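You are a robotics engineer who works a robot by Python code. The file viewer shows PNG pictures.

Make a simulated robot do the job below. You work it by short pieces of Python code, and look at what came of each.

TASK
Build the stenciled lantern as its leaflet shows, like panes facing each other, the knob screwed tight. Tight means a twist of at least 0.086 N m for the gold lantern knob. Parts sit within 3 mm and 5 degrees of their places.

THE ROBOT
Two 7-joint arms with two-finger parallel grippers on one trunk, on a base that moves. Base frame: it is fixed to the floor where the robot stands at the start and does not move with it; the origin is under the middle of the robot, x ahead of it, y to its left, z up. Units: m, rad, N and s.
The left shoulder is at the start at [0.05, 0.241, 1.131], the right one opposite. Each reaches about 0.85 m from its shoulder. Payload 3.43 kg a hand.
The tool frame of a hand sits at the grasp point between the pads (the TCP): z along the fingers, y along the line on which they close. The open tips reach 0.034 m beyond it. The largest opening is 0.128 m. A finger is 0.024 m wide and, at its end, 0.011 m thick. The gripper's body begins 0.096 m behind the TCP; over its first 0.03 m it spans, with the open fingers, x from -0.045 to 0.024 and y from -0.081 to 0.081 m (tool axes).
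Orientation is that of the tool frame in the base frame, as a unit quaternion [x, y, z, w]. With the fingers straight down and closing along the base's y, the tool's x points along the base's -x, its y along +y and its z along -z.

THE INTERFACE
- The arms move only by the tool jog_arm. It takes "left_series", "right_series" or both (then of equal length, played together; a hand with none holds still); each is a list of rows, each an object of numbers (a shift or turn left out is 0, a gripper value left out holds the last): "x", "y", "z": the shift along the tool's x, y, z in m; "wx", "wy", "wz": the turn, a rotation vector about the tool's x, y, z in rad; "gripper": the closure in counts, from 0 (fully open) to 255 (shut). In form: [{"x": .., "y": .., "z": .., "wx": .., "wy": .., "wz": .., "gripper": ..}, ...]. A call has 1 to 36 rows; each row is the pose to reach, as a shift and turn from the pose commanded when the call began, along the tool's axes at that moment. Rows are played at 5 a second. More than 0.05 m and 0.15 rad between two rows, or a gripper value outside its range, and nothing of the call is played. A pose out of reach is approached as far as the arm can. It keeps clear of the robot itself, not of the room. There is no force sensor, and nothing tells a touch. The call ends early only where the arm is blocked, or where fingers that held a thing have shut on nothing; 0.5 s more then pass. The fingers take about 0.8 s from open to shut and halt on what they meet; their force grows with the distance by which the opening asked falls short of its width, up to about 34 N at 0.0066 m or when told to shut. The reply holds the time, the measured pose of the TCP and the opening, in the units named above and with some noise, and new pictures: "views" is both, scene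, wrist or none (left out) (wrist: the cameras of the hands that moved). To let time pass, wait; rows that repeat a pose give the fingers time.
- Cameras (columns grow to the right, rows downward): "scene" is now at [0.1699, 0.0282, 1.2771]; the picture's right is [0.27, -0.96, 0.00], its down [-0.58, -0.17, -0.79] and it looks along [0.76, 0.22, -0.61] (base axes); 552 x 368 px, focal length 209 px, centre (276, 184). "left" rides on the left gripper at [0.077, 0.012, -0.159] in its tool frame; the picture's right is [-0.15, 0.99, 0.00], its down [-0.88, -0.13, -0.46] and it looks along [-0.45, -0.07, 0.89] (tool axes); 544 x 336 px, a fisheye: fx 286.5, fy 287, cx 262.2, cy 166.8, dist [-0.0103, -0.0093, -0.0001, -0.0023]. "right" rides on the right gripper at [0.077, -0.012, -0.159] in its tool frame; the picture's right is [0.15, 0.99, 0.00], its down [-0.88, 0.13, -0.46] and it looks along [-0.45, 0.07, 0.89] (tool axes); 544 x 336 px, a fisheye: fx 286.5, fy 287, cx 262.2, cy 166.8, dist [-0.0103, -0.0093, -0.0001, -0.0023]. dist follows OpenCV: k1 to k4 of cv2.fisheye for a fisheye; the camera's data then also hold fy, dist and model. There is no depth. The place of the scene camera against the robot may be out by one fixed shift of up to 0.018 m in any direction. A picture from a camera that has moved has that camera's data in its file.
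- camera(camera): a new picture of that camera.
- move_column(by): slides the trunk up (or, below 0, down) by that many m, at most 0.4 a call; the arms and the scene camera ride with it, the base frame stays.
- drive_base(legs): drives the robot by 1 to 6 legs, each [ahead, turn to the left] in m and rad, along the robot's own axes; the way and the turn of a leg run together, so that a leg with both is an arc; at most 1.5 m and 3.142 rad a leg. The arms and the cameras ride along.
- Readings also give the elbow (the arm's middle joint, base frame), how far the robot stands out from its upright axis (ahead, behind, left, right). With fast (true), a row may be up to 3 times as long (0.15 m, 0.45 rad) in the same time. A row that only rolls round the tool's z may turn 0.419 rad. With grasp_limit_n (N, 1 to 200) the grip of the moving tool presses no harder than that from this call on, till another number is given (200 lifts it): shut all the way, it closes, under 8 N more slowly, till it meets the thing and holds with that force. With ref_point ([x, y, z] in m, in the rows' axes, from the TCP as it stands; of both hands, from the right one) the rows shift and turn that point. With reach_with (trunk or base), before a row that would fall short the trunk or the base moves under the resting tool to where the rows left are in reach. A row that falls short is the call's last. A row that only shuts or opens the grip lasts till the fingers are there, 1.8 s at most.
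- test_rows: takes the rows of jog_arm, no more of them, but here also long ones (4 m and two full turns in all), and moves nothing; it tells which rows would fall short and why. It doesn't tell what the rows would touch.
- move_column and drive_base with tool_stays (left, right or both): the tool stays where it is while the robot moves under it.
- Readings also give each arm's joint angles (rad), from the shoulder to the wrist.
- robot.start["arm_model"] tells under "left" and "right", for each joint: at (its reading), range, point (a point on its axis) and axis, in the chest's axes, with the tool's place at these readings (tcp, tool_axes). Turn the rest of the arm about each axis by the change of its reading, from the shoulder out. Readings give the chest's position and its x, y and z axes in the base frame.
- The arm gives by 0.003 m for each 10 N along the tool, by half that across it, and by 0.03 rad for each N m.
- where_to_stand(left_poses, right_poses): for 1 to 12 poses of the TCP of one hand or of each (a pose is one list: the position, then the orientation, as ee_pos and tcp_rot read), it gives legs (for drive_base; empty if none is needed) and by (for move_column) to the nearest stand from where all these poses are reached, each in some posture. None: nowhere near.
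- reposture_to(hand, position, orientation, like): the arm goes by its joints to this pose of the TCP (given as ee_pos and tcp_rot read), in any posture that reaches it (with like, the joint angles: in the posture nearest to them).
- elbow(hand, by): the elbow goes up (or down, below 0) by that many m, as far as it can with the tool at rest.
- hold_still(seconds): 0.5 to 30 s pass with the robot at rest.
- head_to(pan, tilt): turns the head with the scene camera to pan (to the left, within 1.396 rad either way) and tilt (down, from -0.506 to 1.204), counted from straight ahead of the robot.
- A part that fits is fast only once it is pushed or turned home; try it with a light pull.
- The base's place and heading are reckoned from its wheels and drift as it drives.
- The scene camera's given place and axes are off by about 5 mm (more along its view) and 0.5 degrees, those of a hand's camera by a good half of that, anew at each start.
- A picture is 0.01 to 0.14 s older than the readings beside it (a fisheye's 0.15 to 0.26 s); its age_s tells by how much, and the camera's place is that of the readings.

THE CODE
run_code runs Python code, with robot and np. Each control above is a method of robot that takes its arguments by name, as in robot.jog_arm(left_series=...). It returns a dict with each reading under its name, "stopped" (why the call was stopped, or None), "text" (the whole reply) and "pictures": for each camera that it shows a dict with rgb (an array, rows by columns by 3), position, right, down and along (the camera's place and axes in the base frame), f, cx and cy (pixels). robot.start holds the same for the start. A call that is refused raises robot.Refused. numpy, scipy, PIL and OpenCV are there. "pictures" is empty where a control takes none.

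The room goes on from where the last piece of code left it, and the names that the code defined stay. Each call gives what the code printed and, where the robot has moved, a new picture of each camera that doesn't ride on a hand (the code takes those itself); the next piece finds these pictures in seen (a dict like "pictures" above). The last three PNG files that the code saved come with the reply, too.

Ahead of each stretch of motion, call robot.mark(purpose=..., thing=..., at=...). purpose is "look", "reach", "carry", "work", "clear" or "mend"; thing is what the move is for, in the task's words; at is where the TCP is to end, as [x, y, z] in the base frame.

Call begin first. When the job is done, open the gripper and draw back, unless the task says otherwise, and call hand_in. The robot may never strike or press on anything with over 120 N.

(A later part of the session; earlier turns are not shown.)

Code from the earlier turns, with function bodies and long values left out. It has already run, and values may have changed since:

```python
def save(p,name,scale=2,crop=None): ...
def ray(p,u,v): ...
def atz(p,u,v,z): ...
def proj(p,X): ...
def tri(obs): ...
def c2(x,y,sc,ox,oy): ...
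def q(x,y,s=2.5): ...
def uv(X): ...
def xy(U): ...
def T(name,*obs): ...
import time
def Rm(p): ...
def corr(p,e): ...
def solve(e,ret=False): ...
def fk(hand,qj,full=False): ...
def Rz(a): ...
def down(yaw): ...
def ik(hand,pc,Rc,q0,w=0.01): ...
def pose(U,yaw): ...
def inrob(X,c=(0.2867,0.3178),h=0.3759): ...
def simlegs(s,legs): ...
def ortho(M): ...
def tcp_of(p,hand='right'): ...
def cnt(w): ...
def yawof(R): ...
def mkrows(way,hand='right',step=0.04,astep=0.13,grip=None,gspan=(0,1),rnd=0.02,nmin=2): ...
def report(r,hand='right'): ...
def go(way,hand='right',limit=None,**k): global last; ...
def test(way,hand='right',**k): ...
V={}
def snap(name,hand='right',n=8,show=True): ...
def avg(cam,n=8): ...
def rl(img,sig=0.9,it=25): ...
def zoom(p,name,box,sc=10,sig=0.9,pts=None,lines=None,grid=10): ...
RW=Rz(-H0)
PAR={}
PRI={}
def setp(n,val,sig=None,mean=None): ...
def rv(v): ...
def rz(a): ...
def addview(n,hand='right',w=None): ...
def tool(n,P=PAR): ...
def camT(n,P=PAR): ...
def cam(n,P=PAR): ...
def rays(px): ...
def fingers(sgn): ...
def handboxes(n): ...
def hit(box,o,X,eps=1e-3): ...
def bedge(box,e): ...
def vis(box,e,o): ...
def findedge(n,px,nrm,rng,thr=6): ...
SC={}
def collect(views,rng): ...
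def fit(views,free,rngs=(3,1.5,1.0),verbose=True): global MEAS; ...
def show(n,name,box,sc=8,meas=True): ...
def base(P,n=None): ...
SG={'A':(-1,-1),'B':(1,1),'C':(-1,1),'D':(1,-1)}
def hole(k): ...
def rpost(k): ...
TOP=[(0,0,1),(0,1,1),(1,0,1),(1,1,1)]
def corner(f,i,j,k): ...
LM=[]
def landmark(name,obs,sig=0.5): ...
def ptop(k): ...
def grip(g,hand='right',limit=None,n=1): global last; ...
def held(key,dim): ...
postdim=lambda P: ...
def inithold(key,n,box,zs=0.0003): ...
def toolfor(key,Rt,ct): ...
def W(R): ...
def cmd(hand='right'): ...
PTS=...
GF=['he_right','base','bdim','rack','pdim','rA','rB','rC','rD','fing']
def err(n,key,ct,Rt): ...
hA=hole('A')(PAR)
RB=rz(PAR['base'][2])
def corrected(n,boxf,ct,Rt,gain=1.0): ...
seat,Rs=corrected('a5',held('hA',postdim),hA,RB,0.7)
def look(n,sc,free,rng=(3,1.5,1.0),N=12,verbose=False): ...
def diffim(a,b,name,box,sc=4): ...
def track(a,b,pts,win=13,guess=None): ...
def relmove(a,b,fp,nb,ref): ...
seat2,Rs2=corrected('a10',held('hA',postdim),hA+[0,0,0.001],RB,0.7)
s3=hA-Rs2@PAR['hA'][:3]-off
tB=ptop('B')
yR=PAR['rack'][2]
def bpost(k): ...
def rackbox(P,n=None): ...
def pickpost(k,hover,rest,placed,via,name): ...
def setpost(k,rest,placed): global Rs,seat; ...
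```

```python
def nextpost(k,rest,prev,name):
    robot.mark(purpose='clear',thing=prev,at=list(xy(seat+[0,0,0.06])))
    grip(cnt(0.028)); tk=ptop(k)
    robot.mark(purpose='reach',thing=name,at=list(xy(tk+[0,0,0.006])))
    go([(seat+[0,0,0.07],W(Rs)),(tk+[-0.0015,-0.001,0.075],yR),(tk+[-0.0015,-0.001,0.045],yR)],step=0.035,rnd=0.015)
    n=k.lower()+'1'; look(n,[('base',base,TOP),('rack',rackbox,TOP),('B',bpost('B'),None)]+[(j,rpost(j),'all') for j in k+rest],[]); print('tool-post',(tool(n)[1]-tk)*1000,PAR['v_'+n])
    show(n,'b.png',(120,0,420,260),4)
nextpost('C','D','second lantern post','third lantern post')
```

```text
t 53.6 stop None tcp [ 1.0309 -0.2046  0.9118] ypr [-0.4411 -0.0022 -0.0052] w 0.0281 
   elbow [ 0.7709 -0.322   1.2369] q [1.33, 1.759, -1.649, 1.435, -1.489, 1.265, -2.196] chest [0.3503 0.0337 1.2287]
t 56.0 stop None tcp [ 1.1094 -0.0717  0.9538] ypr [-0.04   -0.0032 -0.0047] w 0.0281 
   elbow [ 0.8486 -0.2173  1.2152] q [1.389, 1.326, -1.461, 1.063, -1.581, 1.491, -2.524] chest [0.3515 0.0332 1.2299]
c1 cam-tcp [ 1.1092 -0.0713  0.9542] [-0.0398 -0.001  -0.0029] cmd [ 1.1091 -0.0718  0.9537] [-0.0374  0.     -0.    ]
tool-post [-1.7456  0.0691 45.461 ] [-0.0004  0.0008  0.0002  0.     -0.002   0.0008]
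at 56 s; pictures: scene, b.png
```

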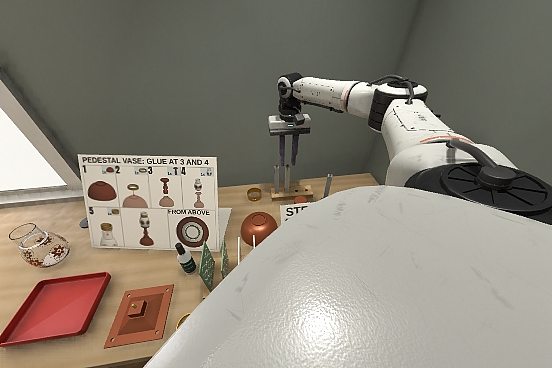

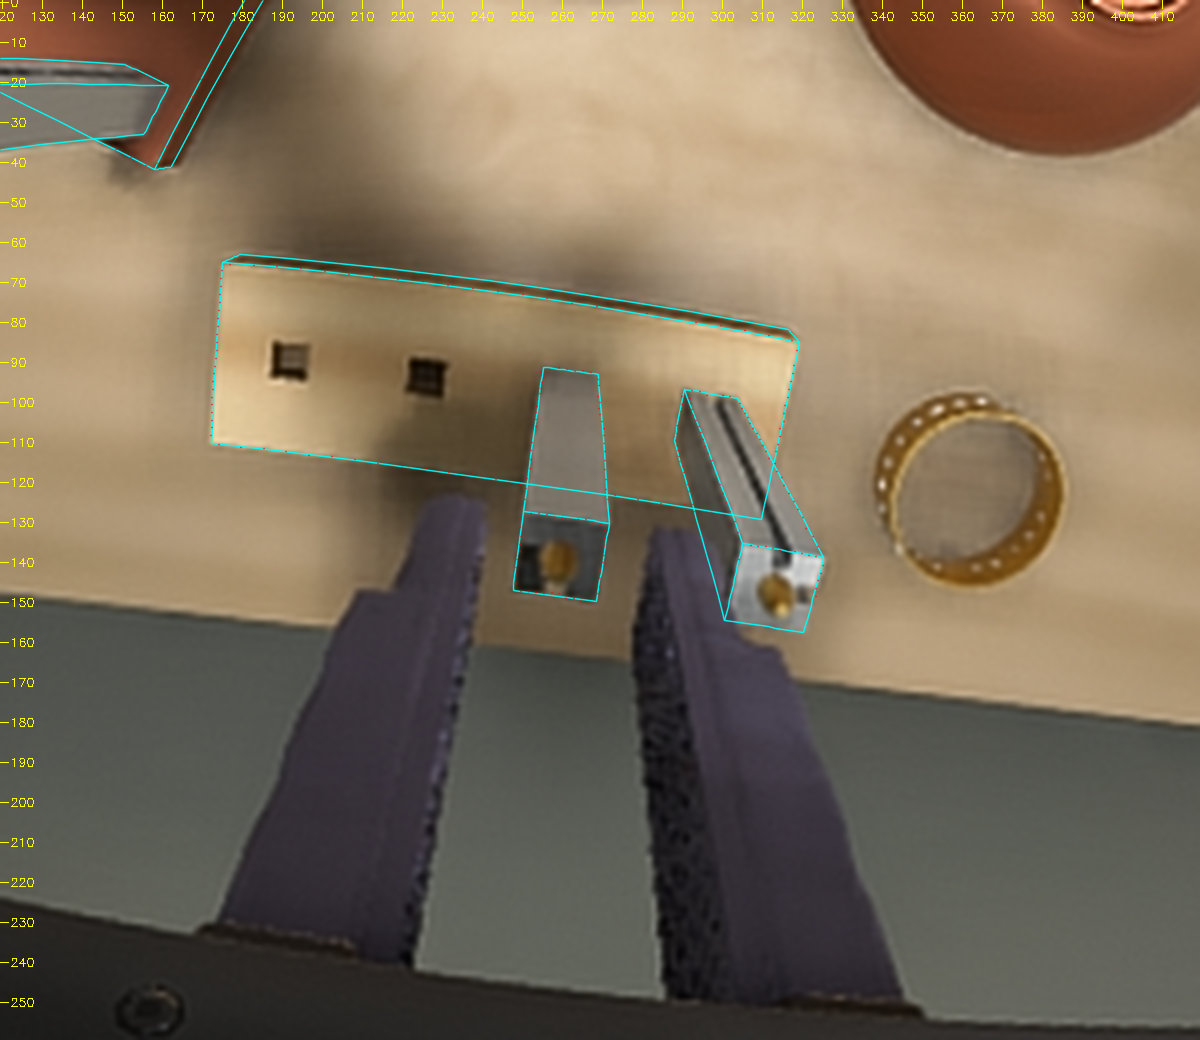

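```python
pickpost('C','c1','D','AB',[],'third lantern post')
```

```text
t 57.1 stop None tcp [ 1.1097 -0.0705  0.9147] ypr [-0.04   -0.0012 -0.0043] w 0.0281 
   elbow [ 0.851  -0.2119  1.204 ] q [1.304, 1.299, -1.478, 1.026, -1.55, 1.393, -2.536] chest [0.3515 0.0331 1.2299]
t 57.8 stop None tcp [ 1.1097 -0.0705  0.9146] ypr [-0.04   -0.0012 -0.0043] w 0.0149 
   elbow [ 0.851  -0.2119  1.204 ] q [1.304, 1.299, -1.478, 1.026, -1.55, 1.393, -2.534] chest [0.3516 0.0332 1.2299]
c2 cam-tcp [ 1.1092 -0.07    0.9147] [-0.0409 -0.0007 -0.0039] cmd [ 1.1107 -0.0718  0.9143] [-0.0374  0.     -0.    ]
hC [-0.0003 -0.0003  0.1347 -0.0019  0.0074 -0.0024]
t 60.4 stop None tcp [ 0.9407 -0.1634  0.9403] ypr [-0.4431 -0.0022 -0.0052] w 0.0149 
   elbow [ 0.7221 -0.3571  1.2524] q [1.328, 1.95, -1.583, 1.908, -1.569, 1.316, -1.897] chest [0.3516 0.0332 1.2302]
c3 cam-tcp [ 0.9397 -0.1617  0.9411] [-0.4427 -0.001  -0.0016] cmd [ 0.939  -0.164   0.9396] [-0.4428 -0.0059 -0.0049]
part-target [ 1.6421  0.3707 26.613 ] mm rot [0.0029 0.0055 0.0008]  tool-cmd [1.614  1.5028 3.4683] [0.0032 0.0024 0.0003]
[ 0.0001 -0.0004  0.1346 -0.0004  0.0102 -0.0029] [ 0.0004  0.0001  0.0024 -0.0001 -0.0025  0.0003]
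at 60 s; pictures: scene, a.png
```

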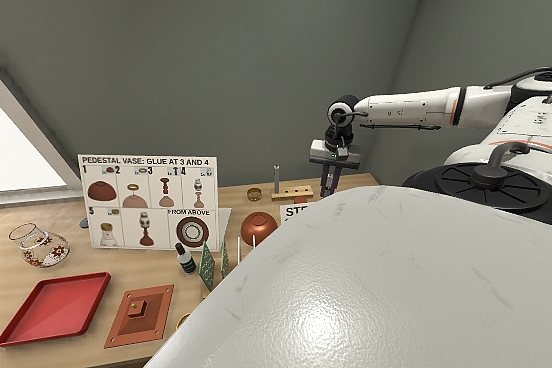

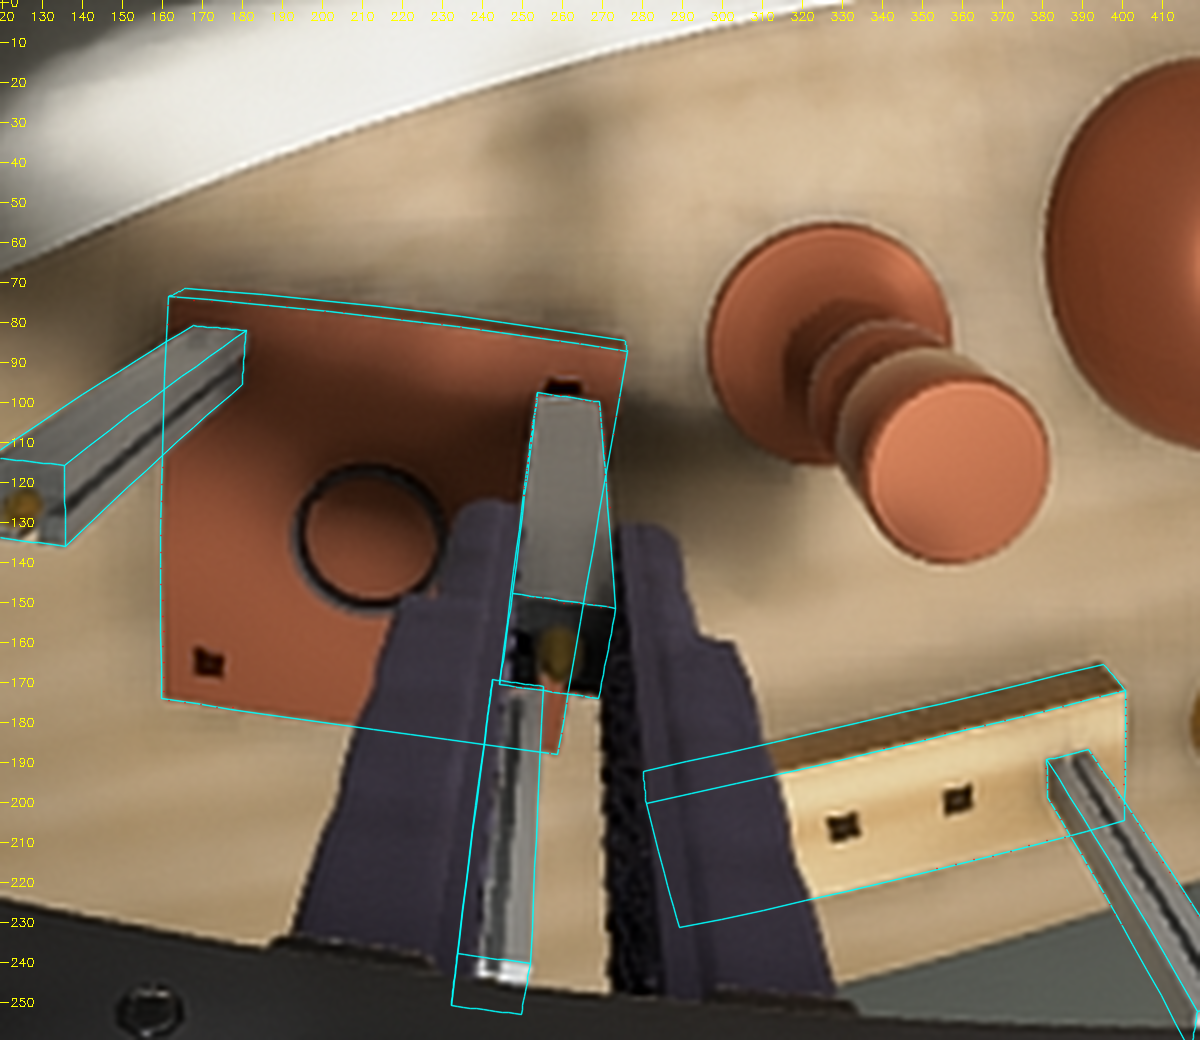

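```python
setp('bth',[0.018],.004)
def base(P,n=None):
    b=P[V[n].get('basekey','base')] if n else P['base'];d=P['bdim']; return rz(b[2]),np.array([b[0],b[1],d[0]]),np.array([-d[1],-d[1],-P['bth'][0]]),np.array([d[1],d[1],0])
for n in SC: SC[n]=[(a,base if a=='base' else f,(('all' if n in('a5','a6') else 'sil') if a=='base' else e)) for a,f,e in SC[n]]
fit(['a5','a6'],['bth','v_a5','v_a6'],(1.2,1.0))
SC['c3']=[(a,f,'sil' if a in 'AB' else e) for a,f,e in SC['c3']]
PTS.append(('c3',hole('D'),np.array((171.7,165.3)),0.3))
fit(['c3'],['v_c3','hC','bA','bB'],(2,1.5,1.0)); err('c3','hC',hole('C')(PAR),RB)
show('c3','a.png',(100,60,300,200),7)
```

```text
edges 53 pts 491 med|r| 0.14
point res [[-0.1, -0.1], [-0.0, -0.1], [0.7, 0.2]]
  bth [0.0207] +- [0.0008]
  v_a5 [ 0.0004 -0.0007  0.     -0.0003 -0.0002 -0.0016] +- [0.0002 0.0002 0.0003 0.0011 0.0012 0.0006]
  v_a6 [-0.0005  0.0001 -0.0016 -0.0032  0.0028  0.0016] +- [0.0002 0.0002 0.0003 0.0011 0.0012 0.0006]
edges 25 pts 303 med|r| 0.131
point res [[-0.1, -0.1]]
  v_c3 [ 0.0001  0.0001  0.0026 -0.0004 -0.0025 -0.0002] +- [0.0002 0.0002 0.0002 0.001  0.0011 0.0007]
  hC [ 0.0001 -0.0004  0.1346 -0.      0.0103 -0.0028] +- [0.0002 0.0001 0.0003 0.0027 0.0016 0.0045]
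  bA [-0.0001  0.0002  0.0017  0.0005 -0.0078] +- [0.0002 0.0002 0.0017 0.0018 0.0136]
  bB [-0.      0.     -0.     -0.     -0.0005] +- [0.0003 0.0002 0.0025 0.003  0.0188]
part-target [ 1.3906  0.3772 26.909 ] mm rot [0.0025 0.0058 0.0003]  tool-cmd [1.3815 1.5483 3.7638] [ 0.0029  0.0024 -0.0002]
at 60 s; pictures: a.png
```

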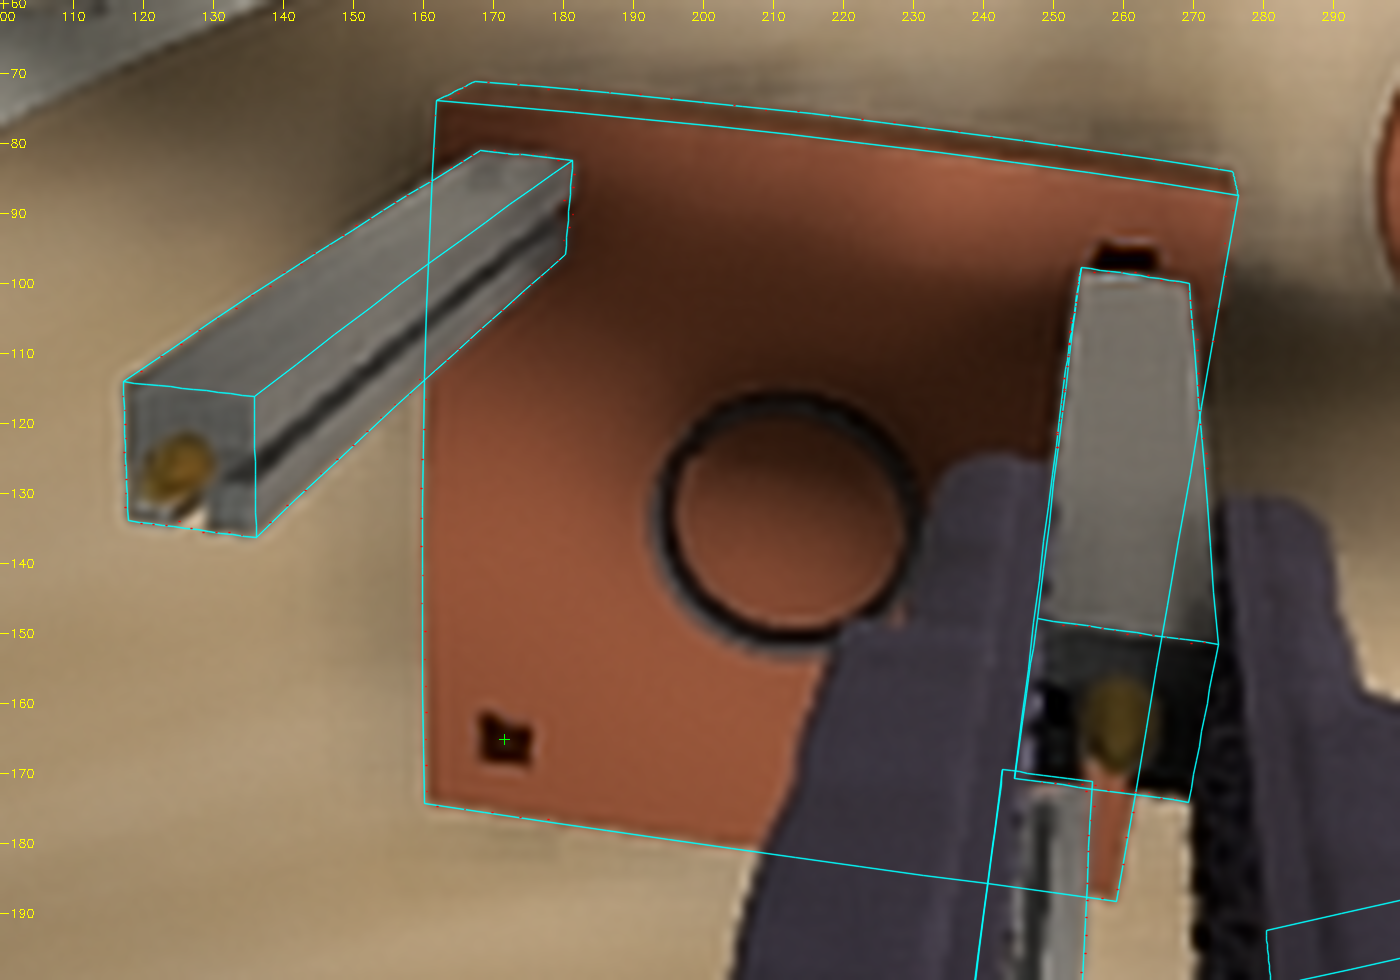

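```python
ALLV=['a1','a2','r5','a3','a4','a5','a6','a11','b1','b2','b3','b4','c1','c2','c3']
sv={n:SC[n] for n in ALLV}
for n in ALLV: SC[n]=[(a,f,None if a.startswith('h') else e) for a,f,e in SC[n]]
PRI['bdim'][1][2]=0.0004
t0=time.time(); fit(ALLV,GF+['bth','rdim','bA']+['v_'+n for n in ALLV]+LM,(1.2,),verbose=False); print(time.time()-t0)
SC.update(sv)
for k in ['he_right','base','bdim','bth','rack','pdim']+['v_'+n for n in ALLV]: print(k,PAR[k])
PRI['hC'][0][2]=tool('c2')[1][2]-PAR['rack'][4]
fit(['c3'],['v_c3','hC'],(1.5,1.0),verbose=False); err('c3','hC',hole('C')(PAR),RB)
print('seat minus grasp', tool('a6')[1][2]-tool('a4')[1][2],tool('b4')[1][2]-tool('b2')[1][2])
```

```text
18.397279977798462
he_right [ 0.0003  0.0016  0.0035  0.0032  0.001  -0.0079]
base [ 0.9632 -0.2304 -0.4395]
bdim [0.7814 0.0662 0.0501]
bth [0.0212]
rack [ 1.1074 -0.1546 -0.0354  0.0415  0.7804]
pdim [0.008  0.1287]
v_a1 [ 0.0007 -0.0002 -0.      0.0006 -0.0012 -0.001 ]
v_a2 [ 0.0004  0.0003 -0.0003 -0.0005  0.0001 -0.0003]
v_r5 [-0.0001  0.0001 -0.0002  0.0001  0.0009 -0.0004]
v_a3 [ 0.0002  0.0006  0.0006 -0.0016  0.0043  0.0003]
v_a4 [-0.0011 -0.0004 -0.0005 -0.0005  0.0002 -0.0003]
v_a5 [ 0.0004 -0.0008  0.     -0.0002 -0.     -0.0022]
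v_a6 [-0.0005 -0.0002 -0.0016 -0.0031  0.0029  0.0011]
v_a11 [ 0.0002  0.0001 -0.0014 -0.0006  0.0008 -0.0018]
v_b1 [-0.0001 -0.001  -0.     -0.0004 -0.0027  0.0001]
v_b2 [-0.0003  0.0006 -0.0001  0.0008 -0.0004  0.0008]
v_b3 [-0.0001  0.0002  0.0011  0.0021  0.0017  0.0008]
v_b4 [-0.0002  0.0002  0.0001  0.0003 -0.0015  0.0007]
v_c1 [-0.0002  0.0004 -0.0001  0.0001 -0.0006  0.0008]
v_c2 [ 0.0003  0.0002  0.0001  0.001  -0.001   0.0005]
v_c3 [ 0.0003 -0.0002  0.0022 -0.0001 -0.002  -0.0004]
part-target [ 1.3633  0.3815 27.1164] mm rot [ 0.0008  0.0044 -0.0001]  tool-cmd [1.6115 1.2749 3.3298] [ 0.0032  0.003  -0.0004]
seat minus grasp 0.0014796481078164225 0.001545309384690552
at 60 s; pictures: none, as the robot has not moved
```

```python
TOPB='sil'
setpost('C','D','AB')
```

```text
t 61.8 stop None tcp [ 0.9378 -0.1622  0.917 ] ypr [-0.4451 -0.0174 -0.0049] w 0.0149 
   elbow [ 0.7253 -0.3554  1.2508] q [1.358, 1.934, -1.696, 1.906, -1.621, 1.234, -1.876] chest [0.3492 0.0333 1.2323]
c4 cam-tcp [ 0.937  -0.1607  0.9167] [-0.4428 -0.0148 -0.0043] cmd [ 0.9373 -0.1643  0.909 ] [-0.4423 -0.0081 -0.0053]
part-target [-0.1491  0.2888  0.5474] mm rot [-0.003  -0.0101 -0.0021]  tool-cmd [-0.1902  2.0182  7.3622] [ 0.0006 -0.0066 -0.0009]
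[-0.0002 -0.0005  0.1344  0.0004  0.0049 -0.0016] [-0.0003 -0.0009 -0.0005 -0.0004  0.     -0.0005]
at 62 s; pictures: scene, a.png
```

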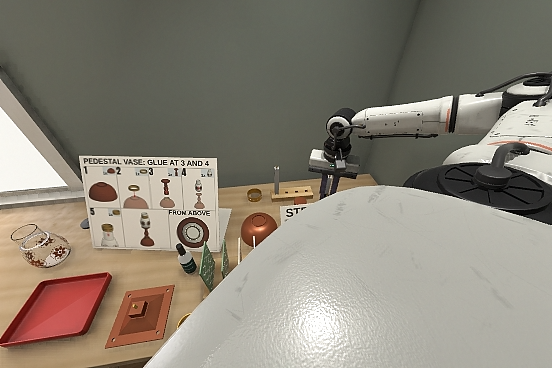

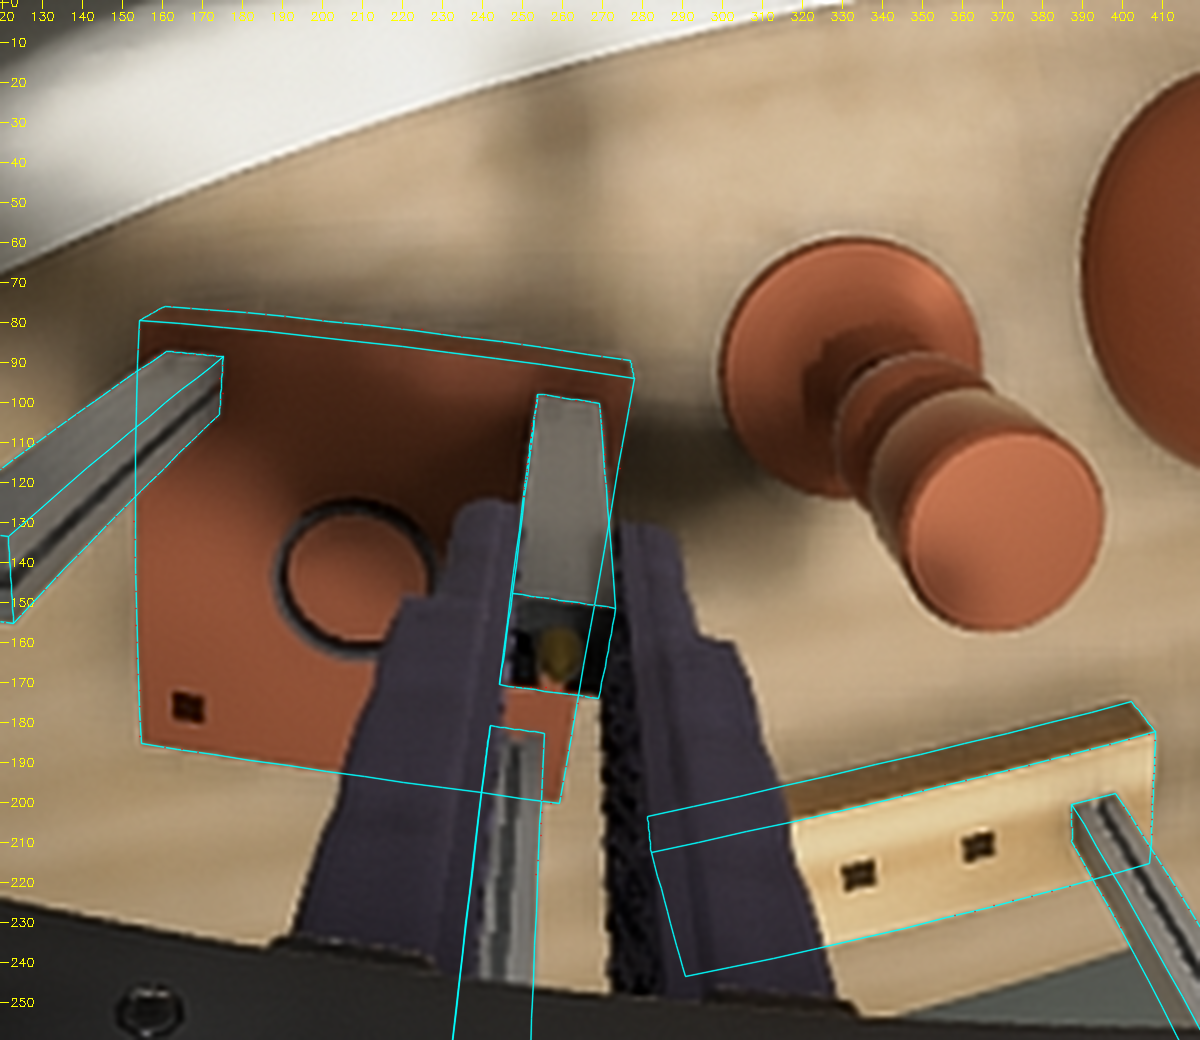

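```python
TOP_=TOP
nextpost('D','','third lantern post','fourth lantern post')
d=tool('d1')[1]-ptop('D')
assert np.abs(d[:2]).max()<0.004 and np.abs(PAR['v_d1'][:3]).max()<0.003
pickpost('D','d1','','ABC',[(1.085,-0.255,-0.33)],'fourth lantern post')
SC['d3']=[(a,f,'sil' if a in ('A','B','C','base') else e) for a,f,e in SC['d3']]
fit(['d3'],['v_d3','hD','bA','bB','bC'],(2,1.0)); err('d3','hD',hole('D')(PAR),RB); show('d3','a.png',(190,0,490,260),4)
```

```text
t 62.6 stop None tcp [ 0.9363 -0.1635  0.9091] ypr [-0.4451 -0.0093 -0.0037] w 0.0284 
   elbow [ 0.7277 -0.3536  1.2515] q [1.353, 1.929, -1.71, 1.901, -1.618, 1.22, -1.878] chest [0.3512 0.032  1.2326]
t 65.4 stop None tcp [ 1.1087 -0.0294  0.9558] ypr [-0.04   -0.0004  0.002 ] w 0.0284 
   elbow [ 0.8572 -0.1922  1.2054] q [1.349, 1.237, -1.374, 1.038, -1.627, 1.524, -2.464] chest [0.3513 0.0331 1.2284]
d1 cam-tcp [ 1.1091 -0.0298  0.9552] [-0.0388  0.001   0.0001] cmd [ 1.1107 -0.0309  0.9541] [-0.0374  0.     -0.    ]
tool-post [-3.4742  0.0018 46.1583] [-0.0003 -0.0003 -0.0003  0.0008 -0.0019 -0.0002]
t 66.6 stop None tcp [ 1.1147 -0.0306  0.9137] ypr [-0.04   -0.0004  0.002 ] w 0.0284 
   elbow [ 0.8601 -0.183   1.1941] q [1.269, 1.201, -1.384, 0.972, -1.606, 1.431, -2.494] chest [0.3514 0.033  1.2284]
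t 67.9 stop None tcp [ 1.1131 -0.0317  0.9159] ypr [-0.04   -0.0007  0.0039] w 0.0149 
   elbow [ 0.8582 -0.185   1.1941] q [1.267, 1.204, -1.384, 0.976, -1.604, 1.429, -2.496] chest [0.3511 0.0331 1.2284]
d2 cam-tcp [ 1.1129 -0.029   0.9154] [-0.0398 -0.0005  0.0026] cmd [ 1.1139 -0.0309  0.9139] [-0.0374  0.     -0.    ]
hD [ 0.0012 -0.0003  0.1355 -0.0003 -0.0011 -0.0015]
t 71.5 stop None tcp [ 0.9912 -0.2968  0.9374] ypr [-0.4391  0.0007 -0.0019] w 0.0149 
   elbow [ 0.7128 -0.3621  1.2557] q [1.314, 2.002, -1.637, 1.484, -1.435, 1.283, -2.4] chest [0.3515 0.033  1.2288]
d3 cam-tcp [ 0.9899 -0.2978  0.9378] [-0.441   0.0008 -0.0013] cmd [ 0.9892 -0.2979  0.939 ] [-0.441   0.0011  0.0002]
part-target [ 1.296  -0.5053 22.7476] mm rot [0.0031 0.0055 0.0019]  tool-cmd [ 1.4781 -0.2805  0.5864] [ 0.0002 -0.0021  0.0011]
[ 0.0023 -0.0004  0.1354  0.0004  0.007  -0.0023] [ 0.0001 -0.0009  0.002   0.0017 -0.0019  0.0011]
edges 31 pts 382 med|r| 0.125
  v_d3 [ 0.0001 -0.0011  0.0021  0.0018 -0.0017  0.0013] +- [0.0002 0.0002 0.0003 0.001  0.0011 0.0008]
  hD [ 0.0023 -0.0004  0.1354  0.0005  0.0074 -0.0022] +- [0.0002 0.0001 0.0003 0.0024 0.0019 0.0045]
  bA [-0.0001  0.0001  0.0002 -0.0001  0.0061] +- [0.0002 0.0002 0.0016 0.0022 0.0164]
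  bB [ 0.0002  0.0005  0.0009 -0.0012  0.0115] +- [0.0002 0.0002 0.0018 0.0018 0.0142]
  bC [ 0.      0.0004  0.001  -0.0002  0.0062] +- [0.0001 0.0002 0.0017 0.0015 0.0102]
part-target [ 1.1716 -0.6933 22.9215] mm rot [0.0032 0.006  0.0029]  tool-cmd [ 1.4054 -0.4842  0.7564] [ 0.0003 -0.002   0.0013]
at 72 s; pictures: scene, b.png, a.png
```

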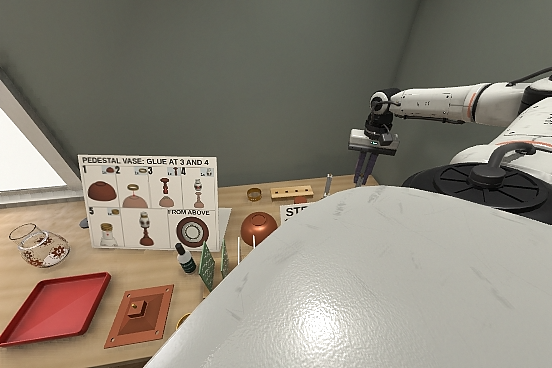

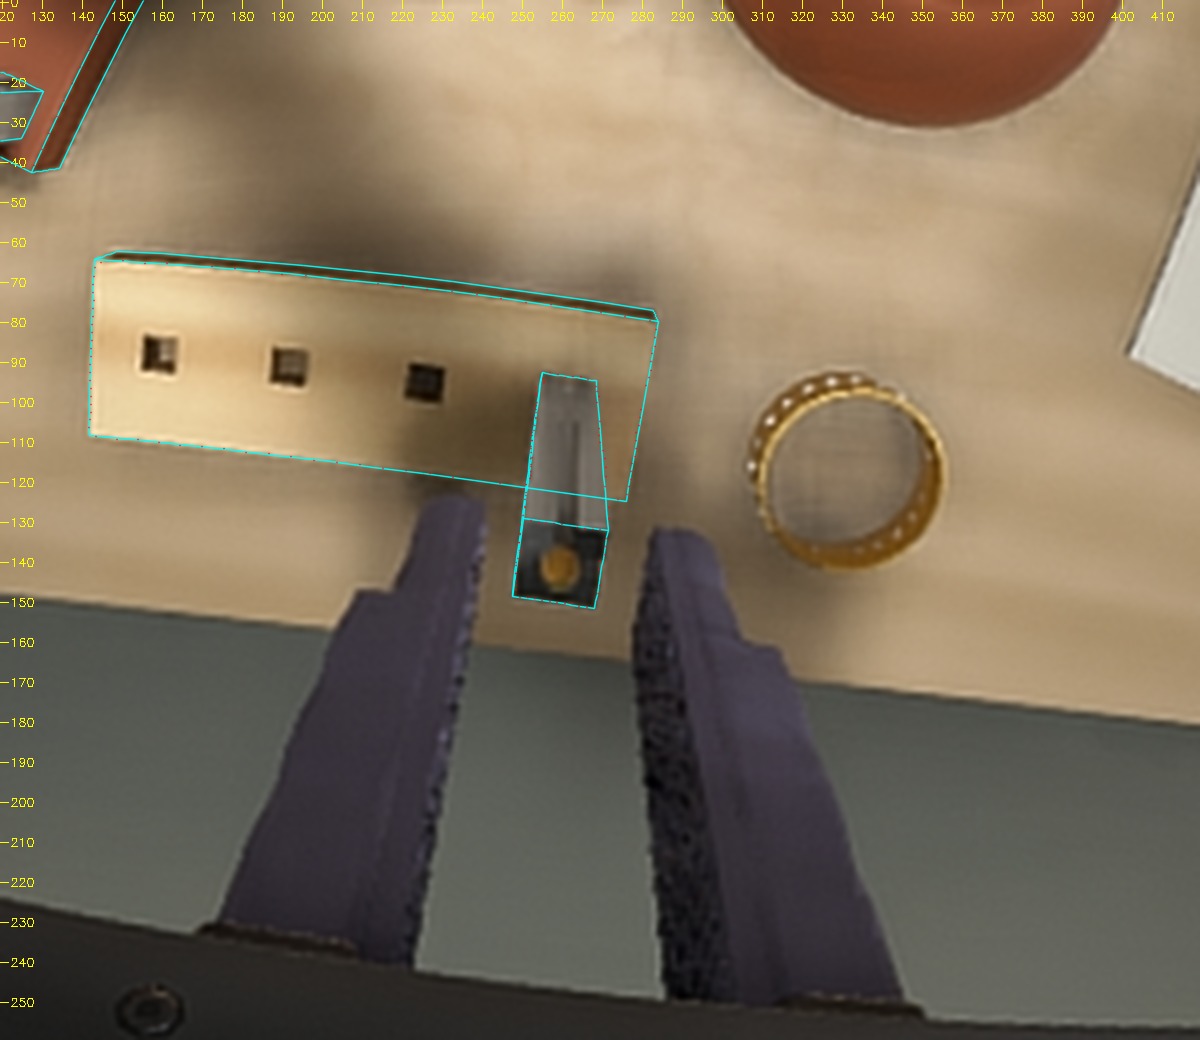

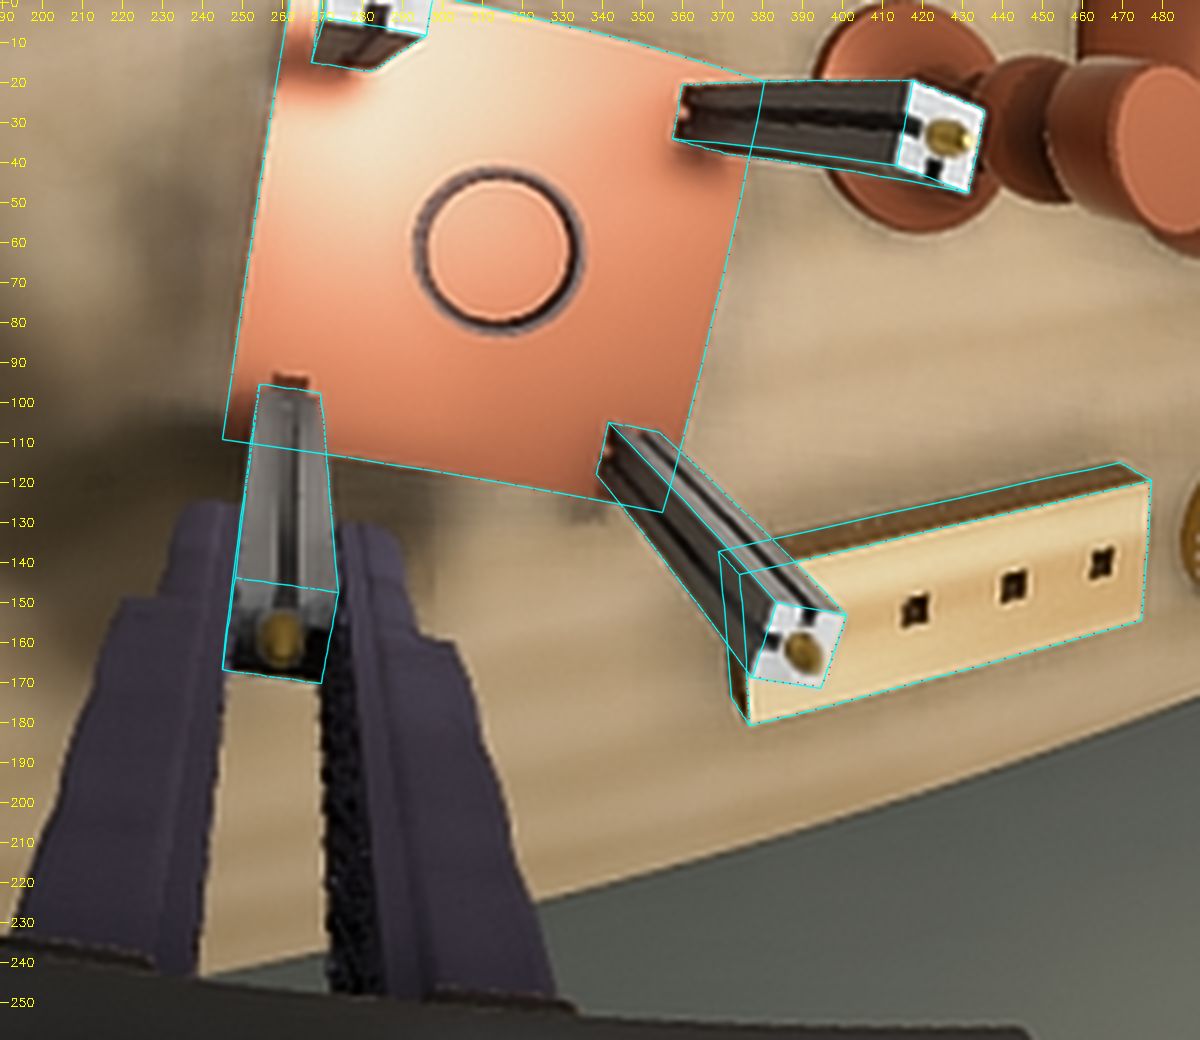

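```python
setpost('D','','ABC'); show('d4','a.png',(190,0,490,260),4)
```

```text
t 72.9 stop None tcp [ 0.9887 -0.2976  0.9176] ypr [-0.4431 -0.003  -0.0033] w 0.0149 
   elbow [ 0.7127 -0.3612  1.2545] q [1.307, 1.984, -1.7, 1.475, -1.422, 1.213, -2.4] chest [0.3501 0.0327 1.2302]
d4 cam-tcp [ 0.9881 -0.2949  0.9184] [-0.4406 -0.     -0.0004] cmd [ 0.9876 -0.297   0.9125] [-0.442  -0.0019 -0.0014]
part-target [ 0.2475 -0.2459 -0.1406] mm rot [-0.0048 -0.005   0.0027]  tool-cmd [ 0.5174 -0.199   4.1018] [ 0.0009 -0.0005  0.0029]
[ 0.0009 -0.0004  0.1354  0.0028 -0.0042 -0.0023] [-0.0003 -0.001  -0.0014 -0.0001 -0.0024  0.0015]
at 73 s; pictures: scene, a.png
```

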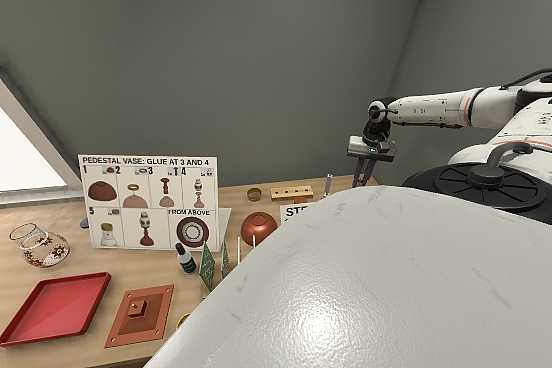

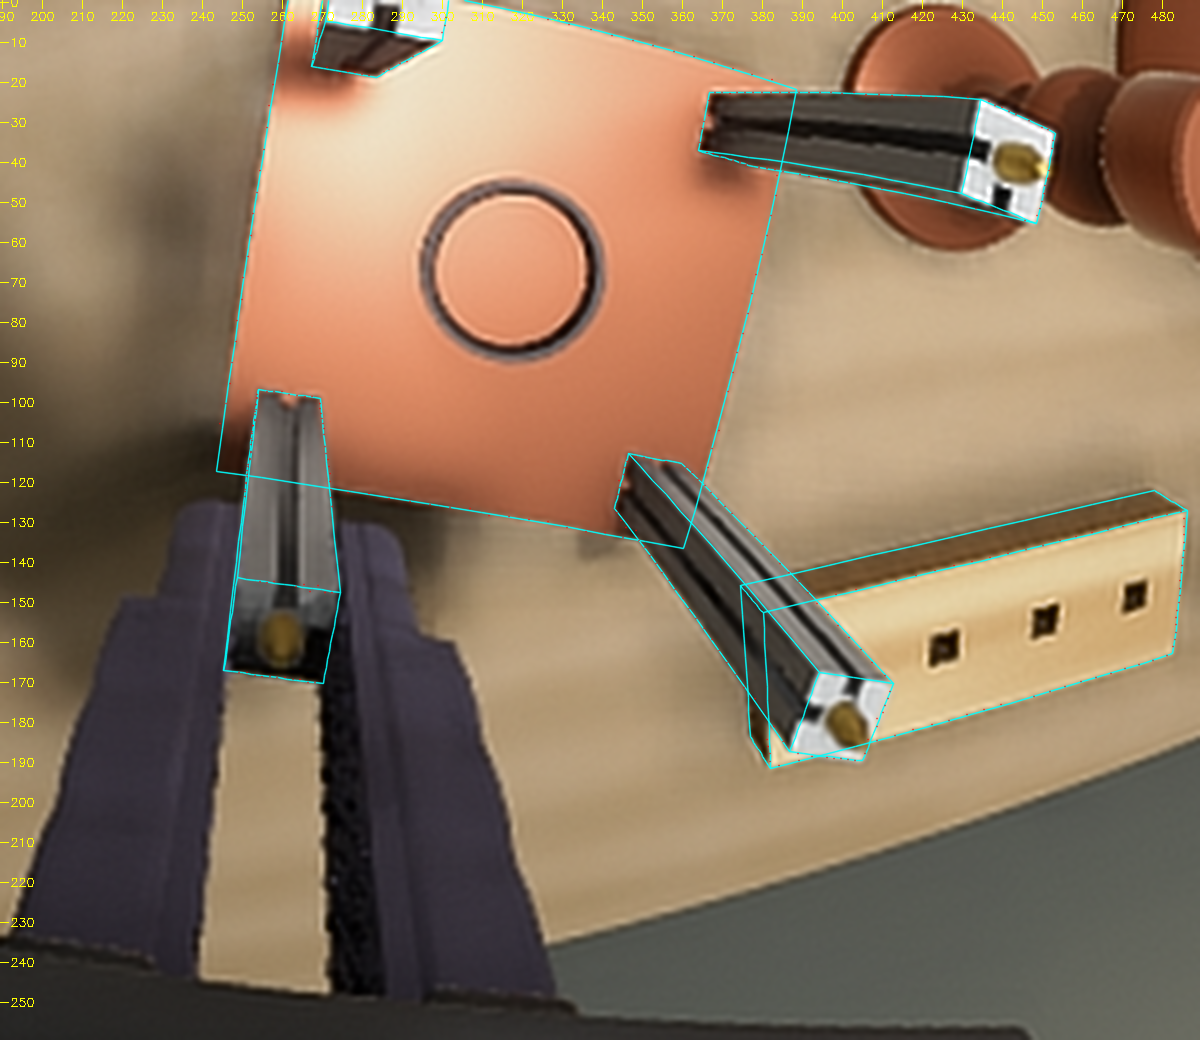

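```python
def intool(n,px,py,axis,val):
    c=cam(n);R,t=tool(n);o,d=ray(c,px,py);o=R.T@(o-t);d=R.T@d; return o+d*(val-o[axis])/d[axis]
print('plate',intool('a2',67,212,2,-0.096),intool('a2',447,257,2,-0.096),intool('a2',37,250,0,0.024),intool('a2',468,292,0,0.024))
print('grey',intool('a1',1,318,0,0.024),intool('a1',40,260,0,0.024),intool('a1',487,335,0,0.024),intool('a1',465,304,0,0.024))
print('finger',intool('a3',209,147,0,0.012),intool('a3',174,230,0,0.012),intool('a3',313,162,0,0.012),intool('a3',345,249,0,0.012))
# tie the picture of the first stand to this one
for nm,px in {'foot':(428,288),'w2':(471,347),'g1':(682,385),'g1n':(721,247),'bowl':(456,441),'vfoot':(568,545),'g2':(601,371),'w1':(535,361)}.items(): PTS.append(('r4',(lambda P,n,k='L'+nm:P[k]),np.array(q(*px)),0.6))
SC['r4']=[]; PRI['v_r4']=(np.zeros(6),np.array([.01,.01,.001,.002,.002,.02])); fit(['r4'],['v_r4'],(0,))
print('leaf TL',tri([(cam('r5'),18.8,29.8),(cam('r4'),106.3,150.6)]),'BL',atz(cam('r4'),*q(462,37),0.762))
print('wick',tri([(cam('r5'),168.5,4.3),(cam('r4'),*q(521,102))]))
print('w2 near',tri([(cam('r5'),125.6,26.8),(cam('r4'),*q(491,201))]))
print('vleaf TR',tri([(cam('r5'),*q(42,517)),(cam('a1'),*q(1229,499))]))
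zoom(V['r4'],'a.png',(170,5,300,100),9)
```

```text
plate [ 0.0218 -0.0638 -0.096 ] [ 0.0217  0.0654 -0.096 ] [ 0.024  -0.0616 -0.1162] [ 0.024   0.0624 -0.1151]
grey [ 0.024  -0.0592 -0.1398] [ 0.024  -0.0585 -0.119 ] [ 0.024   0.0609 -0.1325] [ 0.024   0.0581 -0.1196]
finger [ 0.012  -0.0299 -0.0116] [ 0.012  -0.0303 -0.0829] [ 0.012   0.0289 -0.0118] [ 0.012   0.0303 -0.0823]
point res [[-0.0, -0.9], [0.1, -0.2], [0.3, 1.2], [-0.5, -0.4], [0.2, 0.2], [0.4, 0.3], [-0.1, 0.4], [-0.2, -0.7]]
  v_r4 [ 0.0013  0.0002  0.0003  0.0007 -0.     -0.0127] +- [0.0007 0.0007 0.0009 0.0019 0.0018 0.0035]
leaf TL (array([0.813 , 0.0077, 1.0194]), [0.0001, 0.0001]) BL [0.6565 0.0116 0.762 ]
wick (array([0.6964, 0.0717, 0.8089]), [0.0003, 0.0003])
w2 near (array([0.7486, 0.0778, 0.8909]), [0.0001, 0.0001])
vleaf TR (array([1.0307, 0.1615, 1.0234]), [0.0005, 0.0005])
at 73 s; pictures: a.png
```

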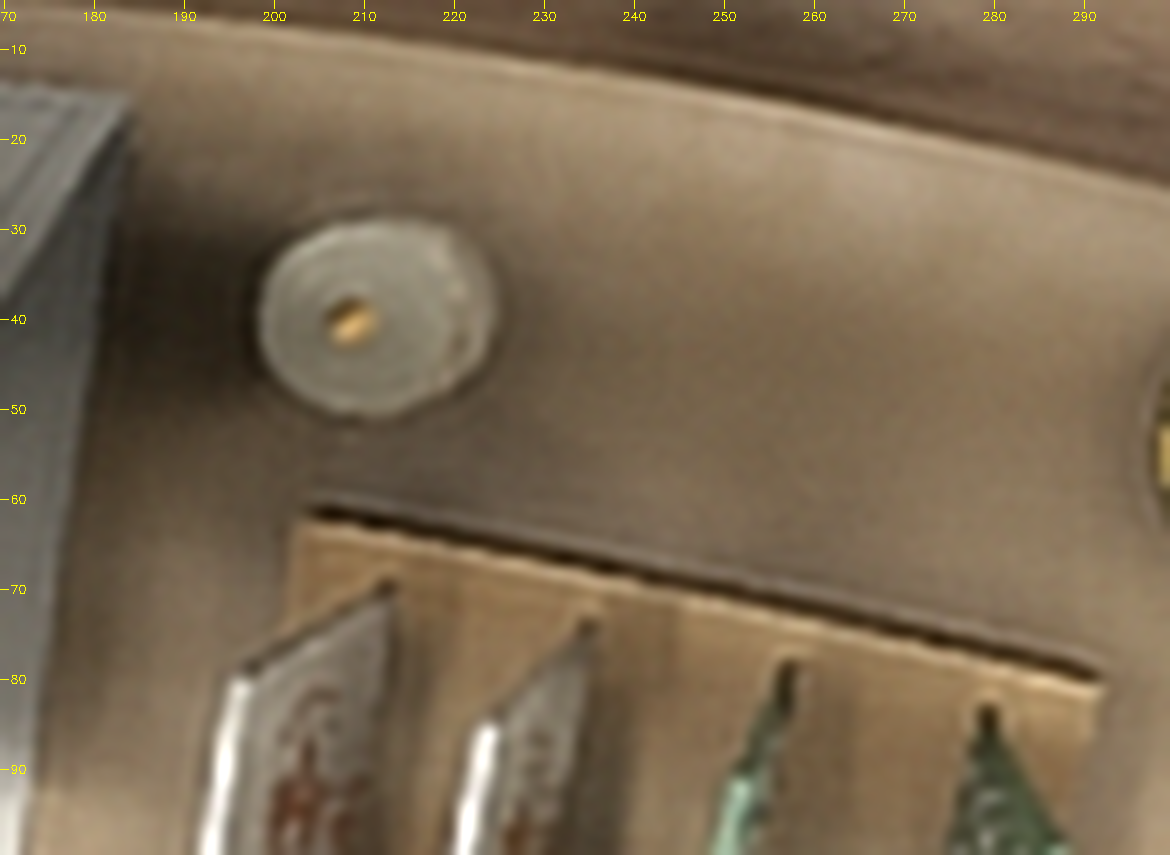

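```python
def quad(a,b,c,n=40,m=30):
    a,b,c=map(np.array,(a,b,c)); s,t=np.meshgrid(np.linspace(0,1,n),np.linspace(0,1,m)); return a+s.reshape(-1,1)*(b-a)+t.reshape(-1,1)*(c-a)
def cyl(c,r,z0,z1):
    a,z=np.meshgrid(np.linspace(0,6.28,20),np.linspace(z0,z1,14)); return np.c_[c[0]+r*np.cos(a).ravel(),c[1]+r*np.sin(a).ravel(),z.ravel()]
OB={'leaf':quad([0.6565,0.0116,0.762],[0.645,-0.41,0.762],[0.815,0.008,1.02],60,45),'vleaf':quad([0.885,0.19,0.762],[0.962,0.604,0.762],[1.031,0.1615,1.023],60,45),
'stick':np.r_[cyl([0.95,-0.082],0.022,0.76,0.886),cyl([0.95,-0.082],0.038,0.76,0.775)],'bowl':cyl([0.948,0.056],0.065,0.76,0.82),'glue':cyl([0.841,0.272],0.018,0.76,0.89),
'w2':quad([0.7486,0.0778,0.77],[0.838,0.076,0.77],[0.7486,0.0778,0.891],15,20),'w1':quad([0.7494,0.117,0.77],[0.839,0.1154,0.77],[0.7494,0.117,0.891],15,20),
'g2':quad([0.750,0.158,0.77],[0.8395,0.156,0.77],[0.750,0.158,0.891],15,20),'g1':quad([0.7506,0.208,0.77],[0.84,0.206,0.77],[0.7506,0.208,0.891],15,20),
'posts':np.concatenate([cyl(hole(k)(PAR),0.011,0.78,0.921) for k in 'ABCD'])}
def clear(way,w,extra=None,hand='right',skip=(),**k):
    k=dict(k);k['step']=k.get('step',0.04); rows,poses=mkrows(way,hand,**{**k,'step':k['step']/3,'astep':k.get('astep',0.13)/3}); out={}
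    sy=-1 if hand=='right' else 1
    B=[([-.045,-.067,-.15],[.026,.067,-.096]),([-.042,-.042,-.28],[.042,.042,-.15]),([.05,sy*.012-.025,-.21],[.11,sy*.012+.025,-.147])]
    for s in (1,-1):
        for th,z1 in ((.011,.034),(.017,0.0)): ys=sorted([s*w/2,s*(w/2+th)]); B.append(([-.012,ys[0],-.11],[.012,ys[1],z1]))
    if extra: B.append(extra)
    for i,(p,R) in enumerate(poses):
        for nm,X in OB.items():
            if nm in skip: continue
            L=(X-uv(p))@(RW@R)
            d=min(np.linalg.norm(np.maximum(0,np.maximum(np.array(lo)-L,L-np.array(hi))),axis=1).min() for lo,hi in B)
            if d<out.get(nm,(0.06,))[0]: out[nm]=(round(float(d),3),np.round(uv(p),3).tolist())
    print('clearance',out)
cd=np.array([0.6964,0.0717,0.0])
way=[(seat+[0,0,0.075],W(Rs)),([0.88,-0.03,1.09],0.3),([0.74,0.07,1.06],1.0),(cd+[0,0,0.98],1.25),(cd+[0,0,0.94],1.25)]
clear(way,0.052); test(way); 
w2=way+[(cd+[0,0,0.81],1.25)]; clear(w2,0.052); test(w2)
```

```text
clearance {'posts': (0.015, [0.988, -0.297, 0.944]), 'leaf': (0.016, [0.788, 0.036, 1.07]), 'w2': (0.021, [0.696, 0.072, 0.94]), 'w1': (0.05, [0.696, 0.072, 0.94])}
20 right hand would fall short: row 18, 19, 20 (row 18: joint 4 at its end (1 is at the shoulder); short by 0.034 m and 0.087 rad; the last pose is in reach with the trunk moved by -0.15 m; with reach_with the robot looks for a place from which the rows are in reach)
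clearance {'posts': (0.015, [0.988, -0.297, 0.944]), 'leaf': (0.017, [0.696, 0.072, 0.81]), 'w2': (0.011, [0.696, 0.072, 0.882]), 'w1': (0.021, [0.696, 0.072, 0.81]), 'g2': (0.056, [0.696, 0.072, 0.81])}
23 right hand would fall short: row 17, 18, 19, 20 (row 17: joint 4 at its end (1 is at the shoulder); short by 0.006 m and 0.017 rad; another posture of the arm reaches the last pose; with reach_with the robot looks for a place from which the rows are in reach)
at 73 s; pictures: scene
```

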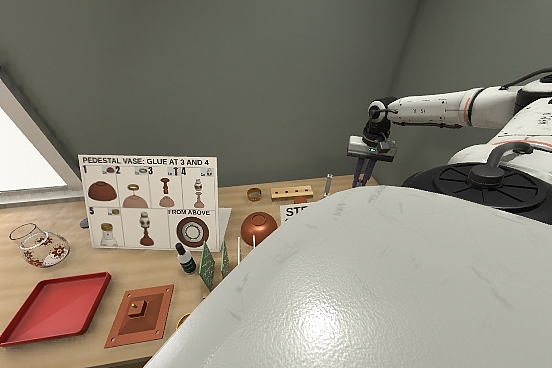

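```python
way=[(seat+[0,0,0.08],W(Rs)),([0.90,0.0,1.09],0.3),([0.76,0.13,1.05],1.0),([0.69,0.15,0.98],1.25),([0.688,0.13,0.91],1.25)]
clear(way,0.052); test(way); 
w2=way+[(cd+[0,0.004,0.835],1.25),(cd+[0,0,0.812],1.25)]; clear(w2,0.052); test(w2)
```

```text
clearance {'posts': (0.015, [0.988, -0.297, 0.945]), 'leaf': (0.038, [0.824, 0.071, 1.068]), 'w1': (0.025, [0.688, 0.13, 0.91]), 'g2': (0.032, [0.689, 0.135, 0.928]), 'w2': (0.041, [0.688, 0.13, 0.91])}
22 every row is in reach
clearance {'posts': (0.015, [0.988, -0.297, 0.944]), 'leaf': (0.017, [0.696, 0.072, 0.812]), 'g2': (0.032, [0.689, 0.136, 0.931]), 'w1': (0.016, [0.691, 0.112, 0.885]), 'w2': (0.009, [0.696, 0.076, 0.83])}
25 every row is in reach
at 73 s; pictures: scene
```

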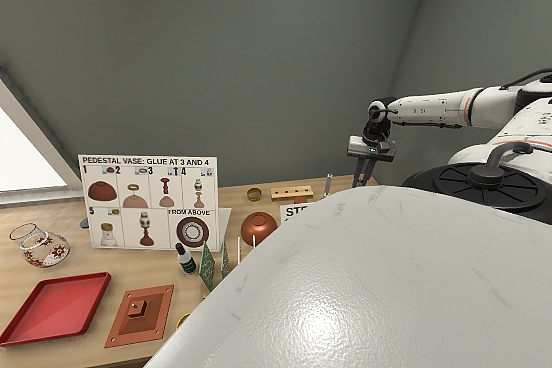

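```python
robot.mark(purpose='clear',thing='fourth lantern post',at=list(xy(seat+[0,0,0.06])))
grip(cnt(0.03))
robot.mark(purpose='reach',thing='candle',at=list(xy(cd+[0,0,0.812])))
go(way,grip=cnt(0.052),gspan=(0.2,0.7)); p=snap('k1',n=12); addview('k1')
zoom(p,'a.png',(60,0,300,180),5)
```

```text
t 73.8 stop None tcp [ 0.9888 -0.2976  0.9137] ypr [-0.4431 -0.003  -0.0033] w 0.0299 
   elbow [ 0.7166 -0.3628  1.253 ] q [1.306, 1.983, -1.712, 1.477, -1.422, 1.201, -2.398] chest [0.3509 0.0336 1.2292]
t 78.8 stop None tcp [0.691  0.1319 0.9118] ypr [ 1.2498 -0.0009  0.0027] w 0.0521 
   elbow [ 0.8589 -0.1181  1.1359] q [1.073, 0.941, -1.37, 2.368, -1.922, 1.627, -2.161] chest [0.3516 0.0332 1.2277]
k1 cam-tcp [0.6905 0.132  0.9105] [1.2501 0.0017 0.0015] cmd [0.688 0.13  0.91 ] [ 1.25  0.   -0.  ]
at 79 s; pictures: scene, k1.png, a.png
```

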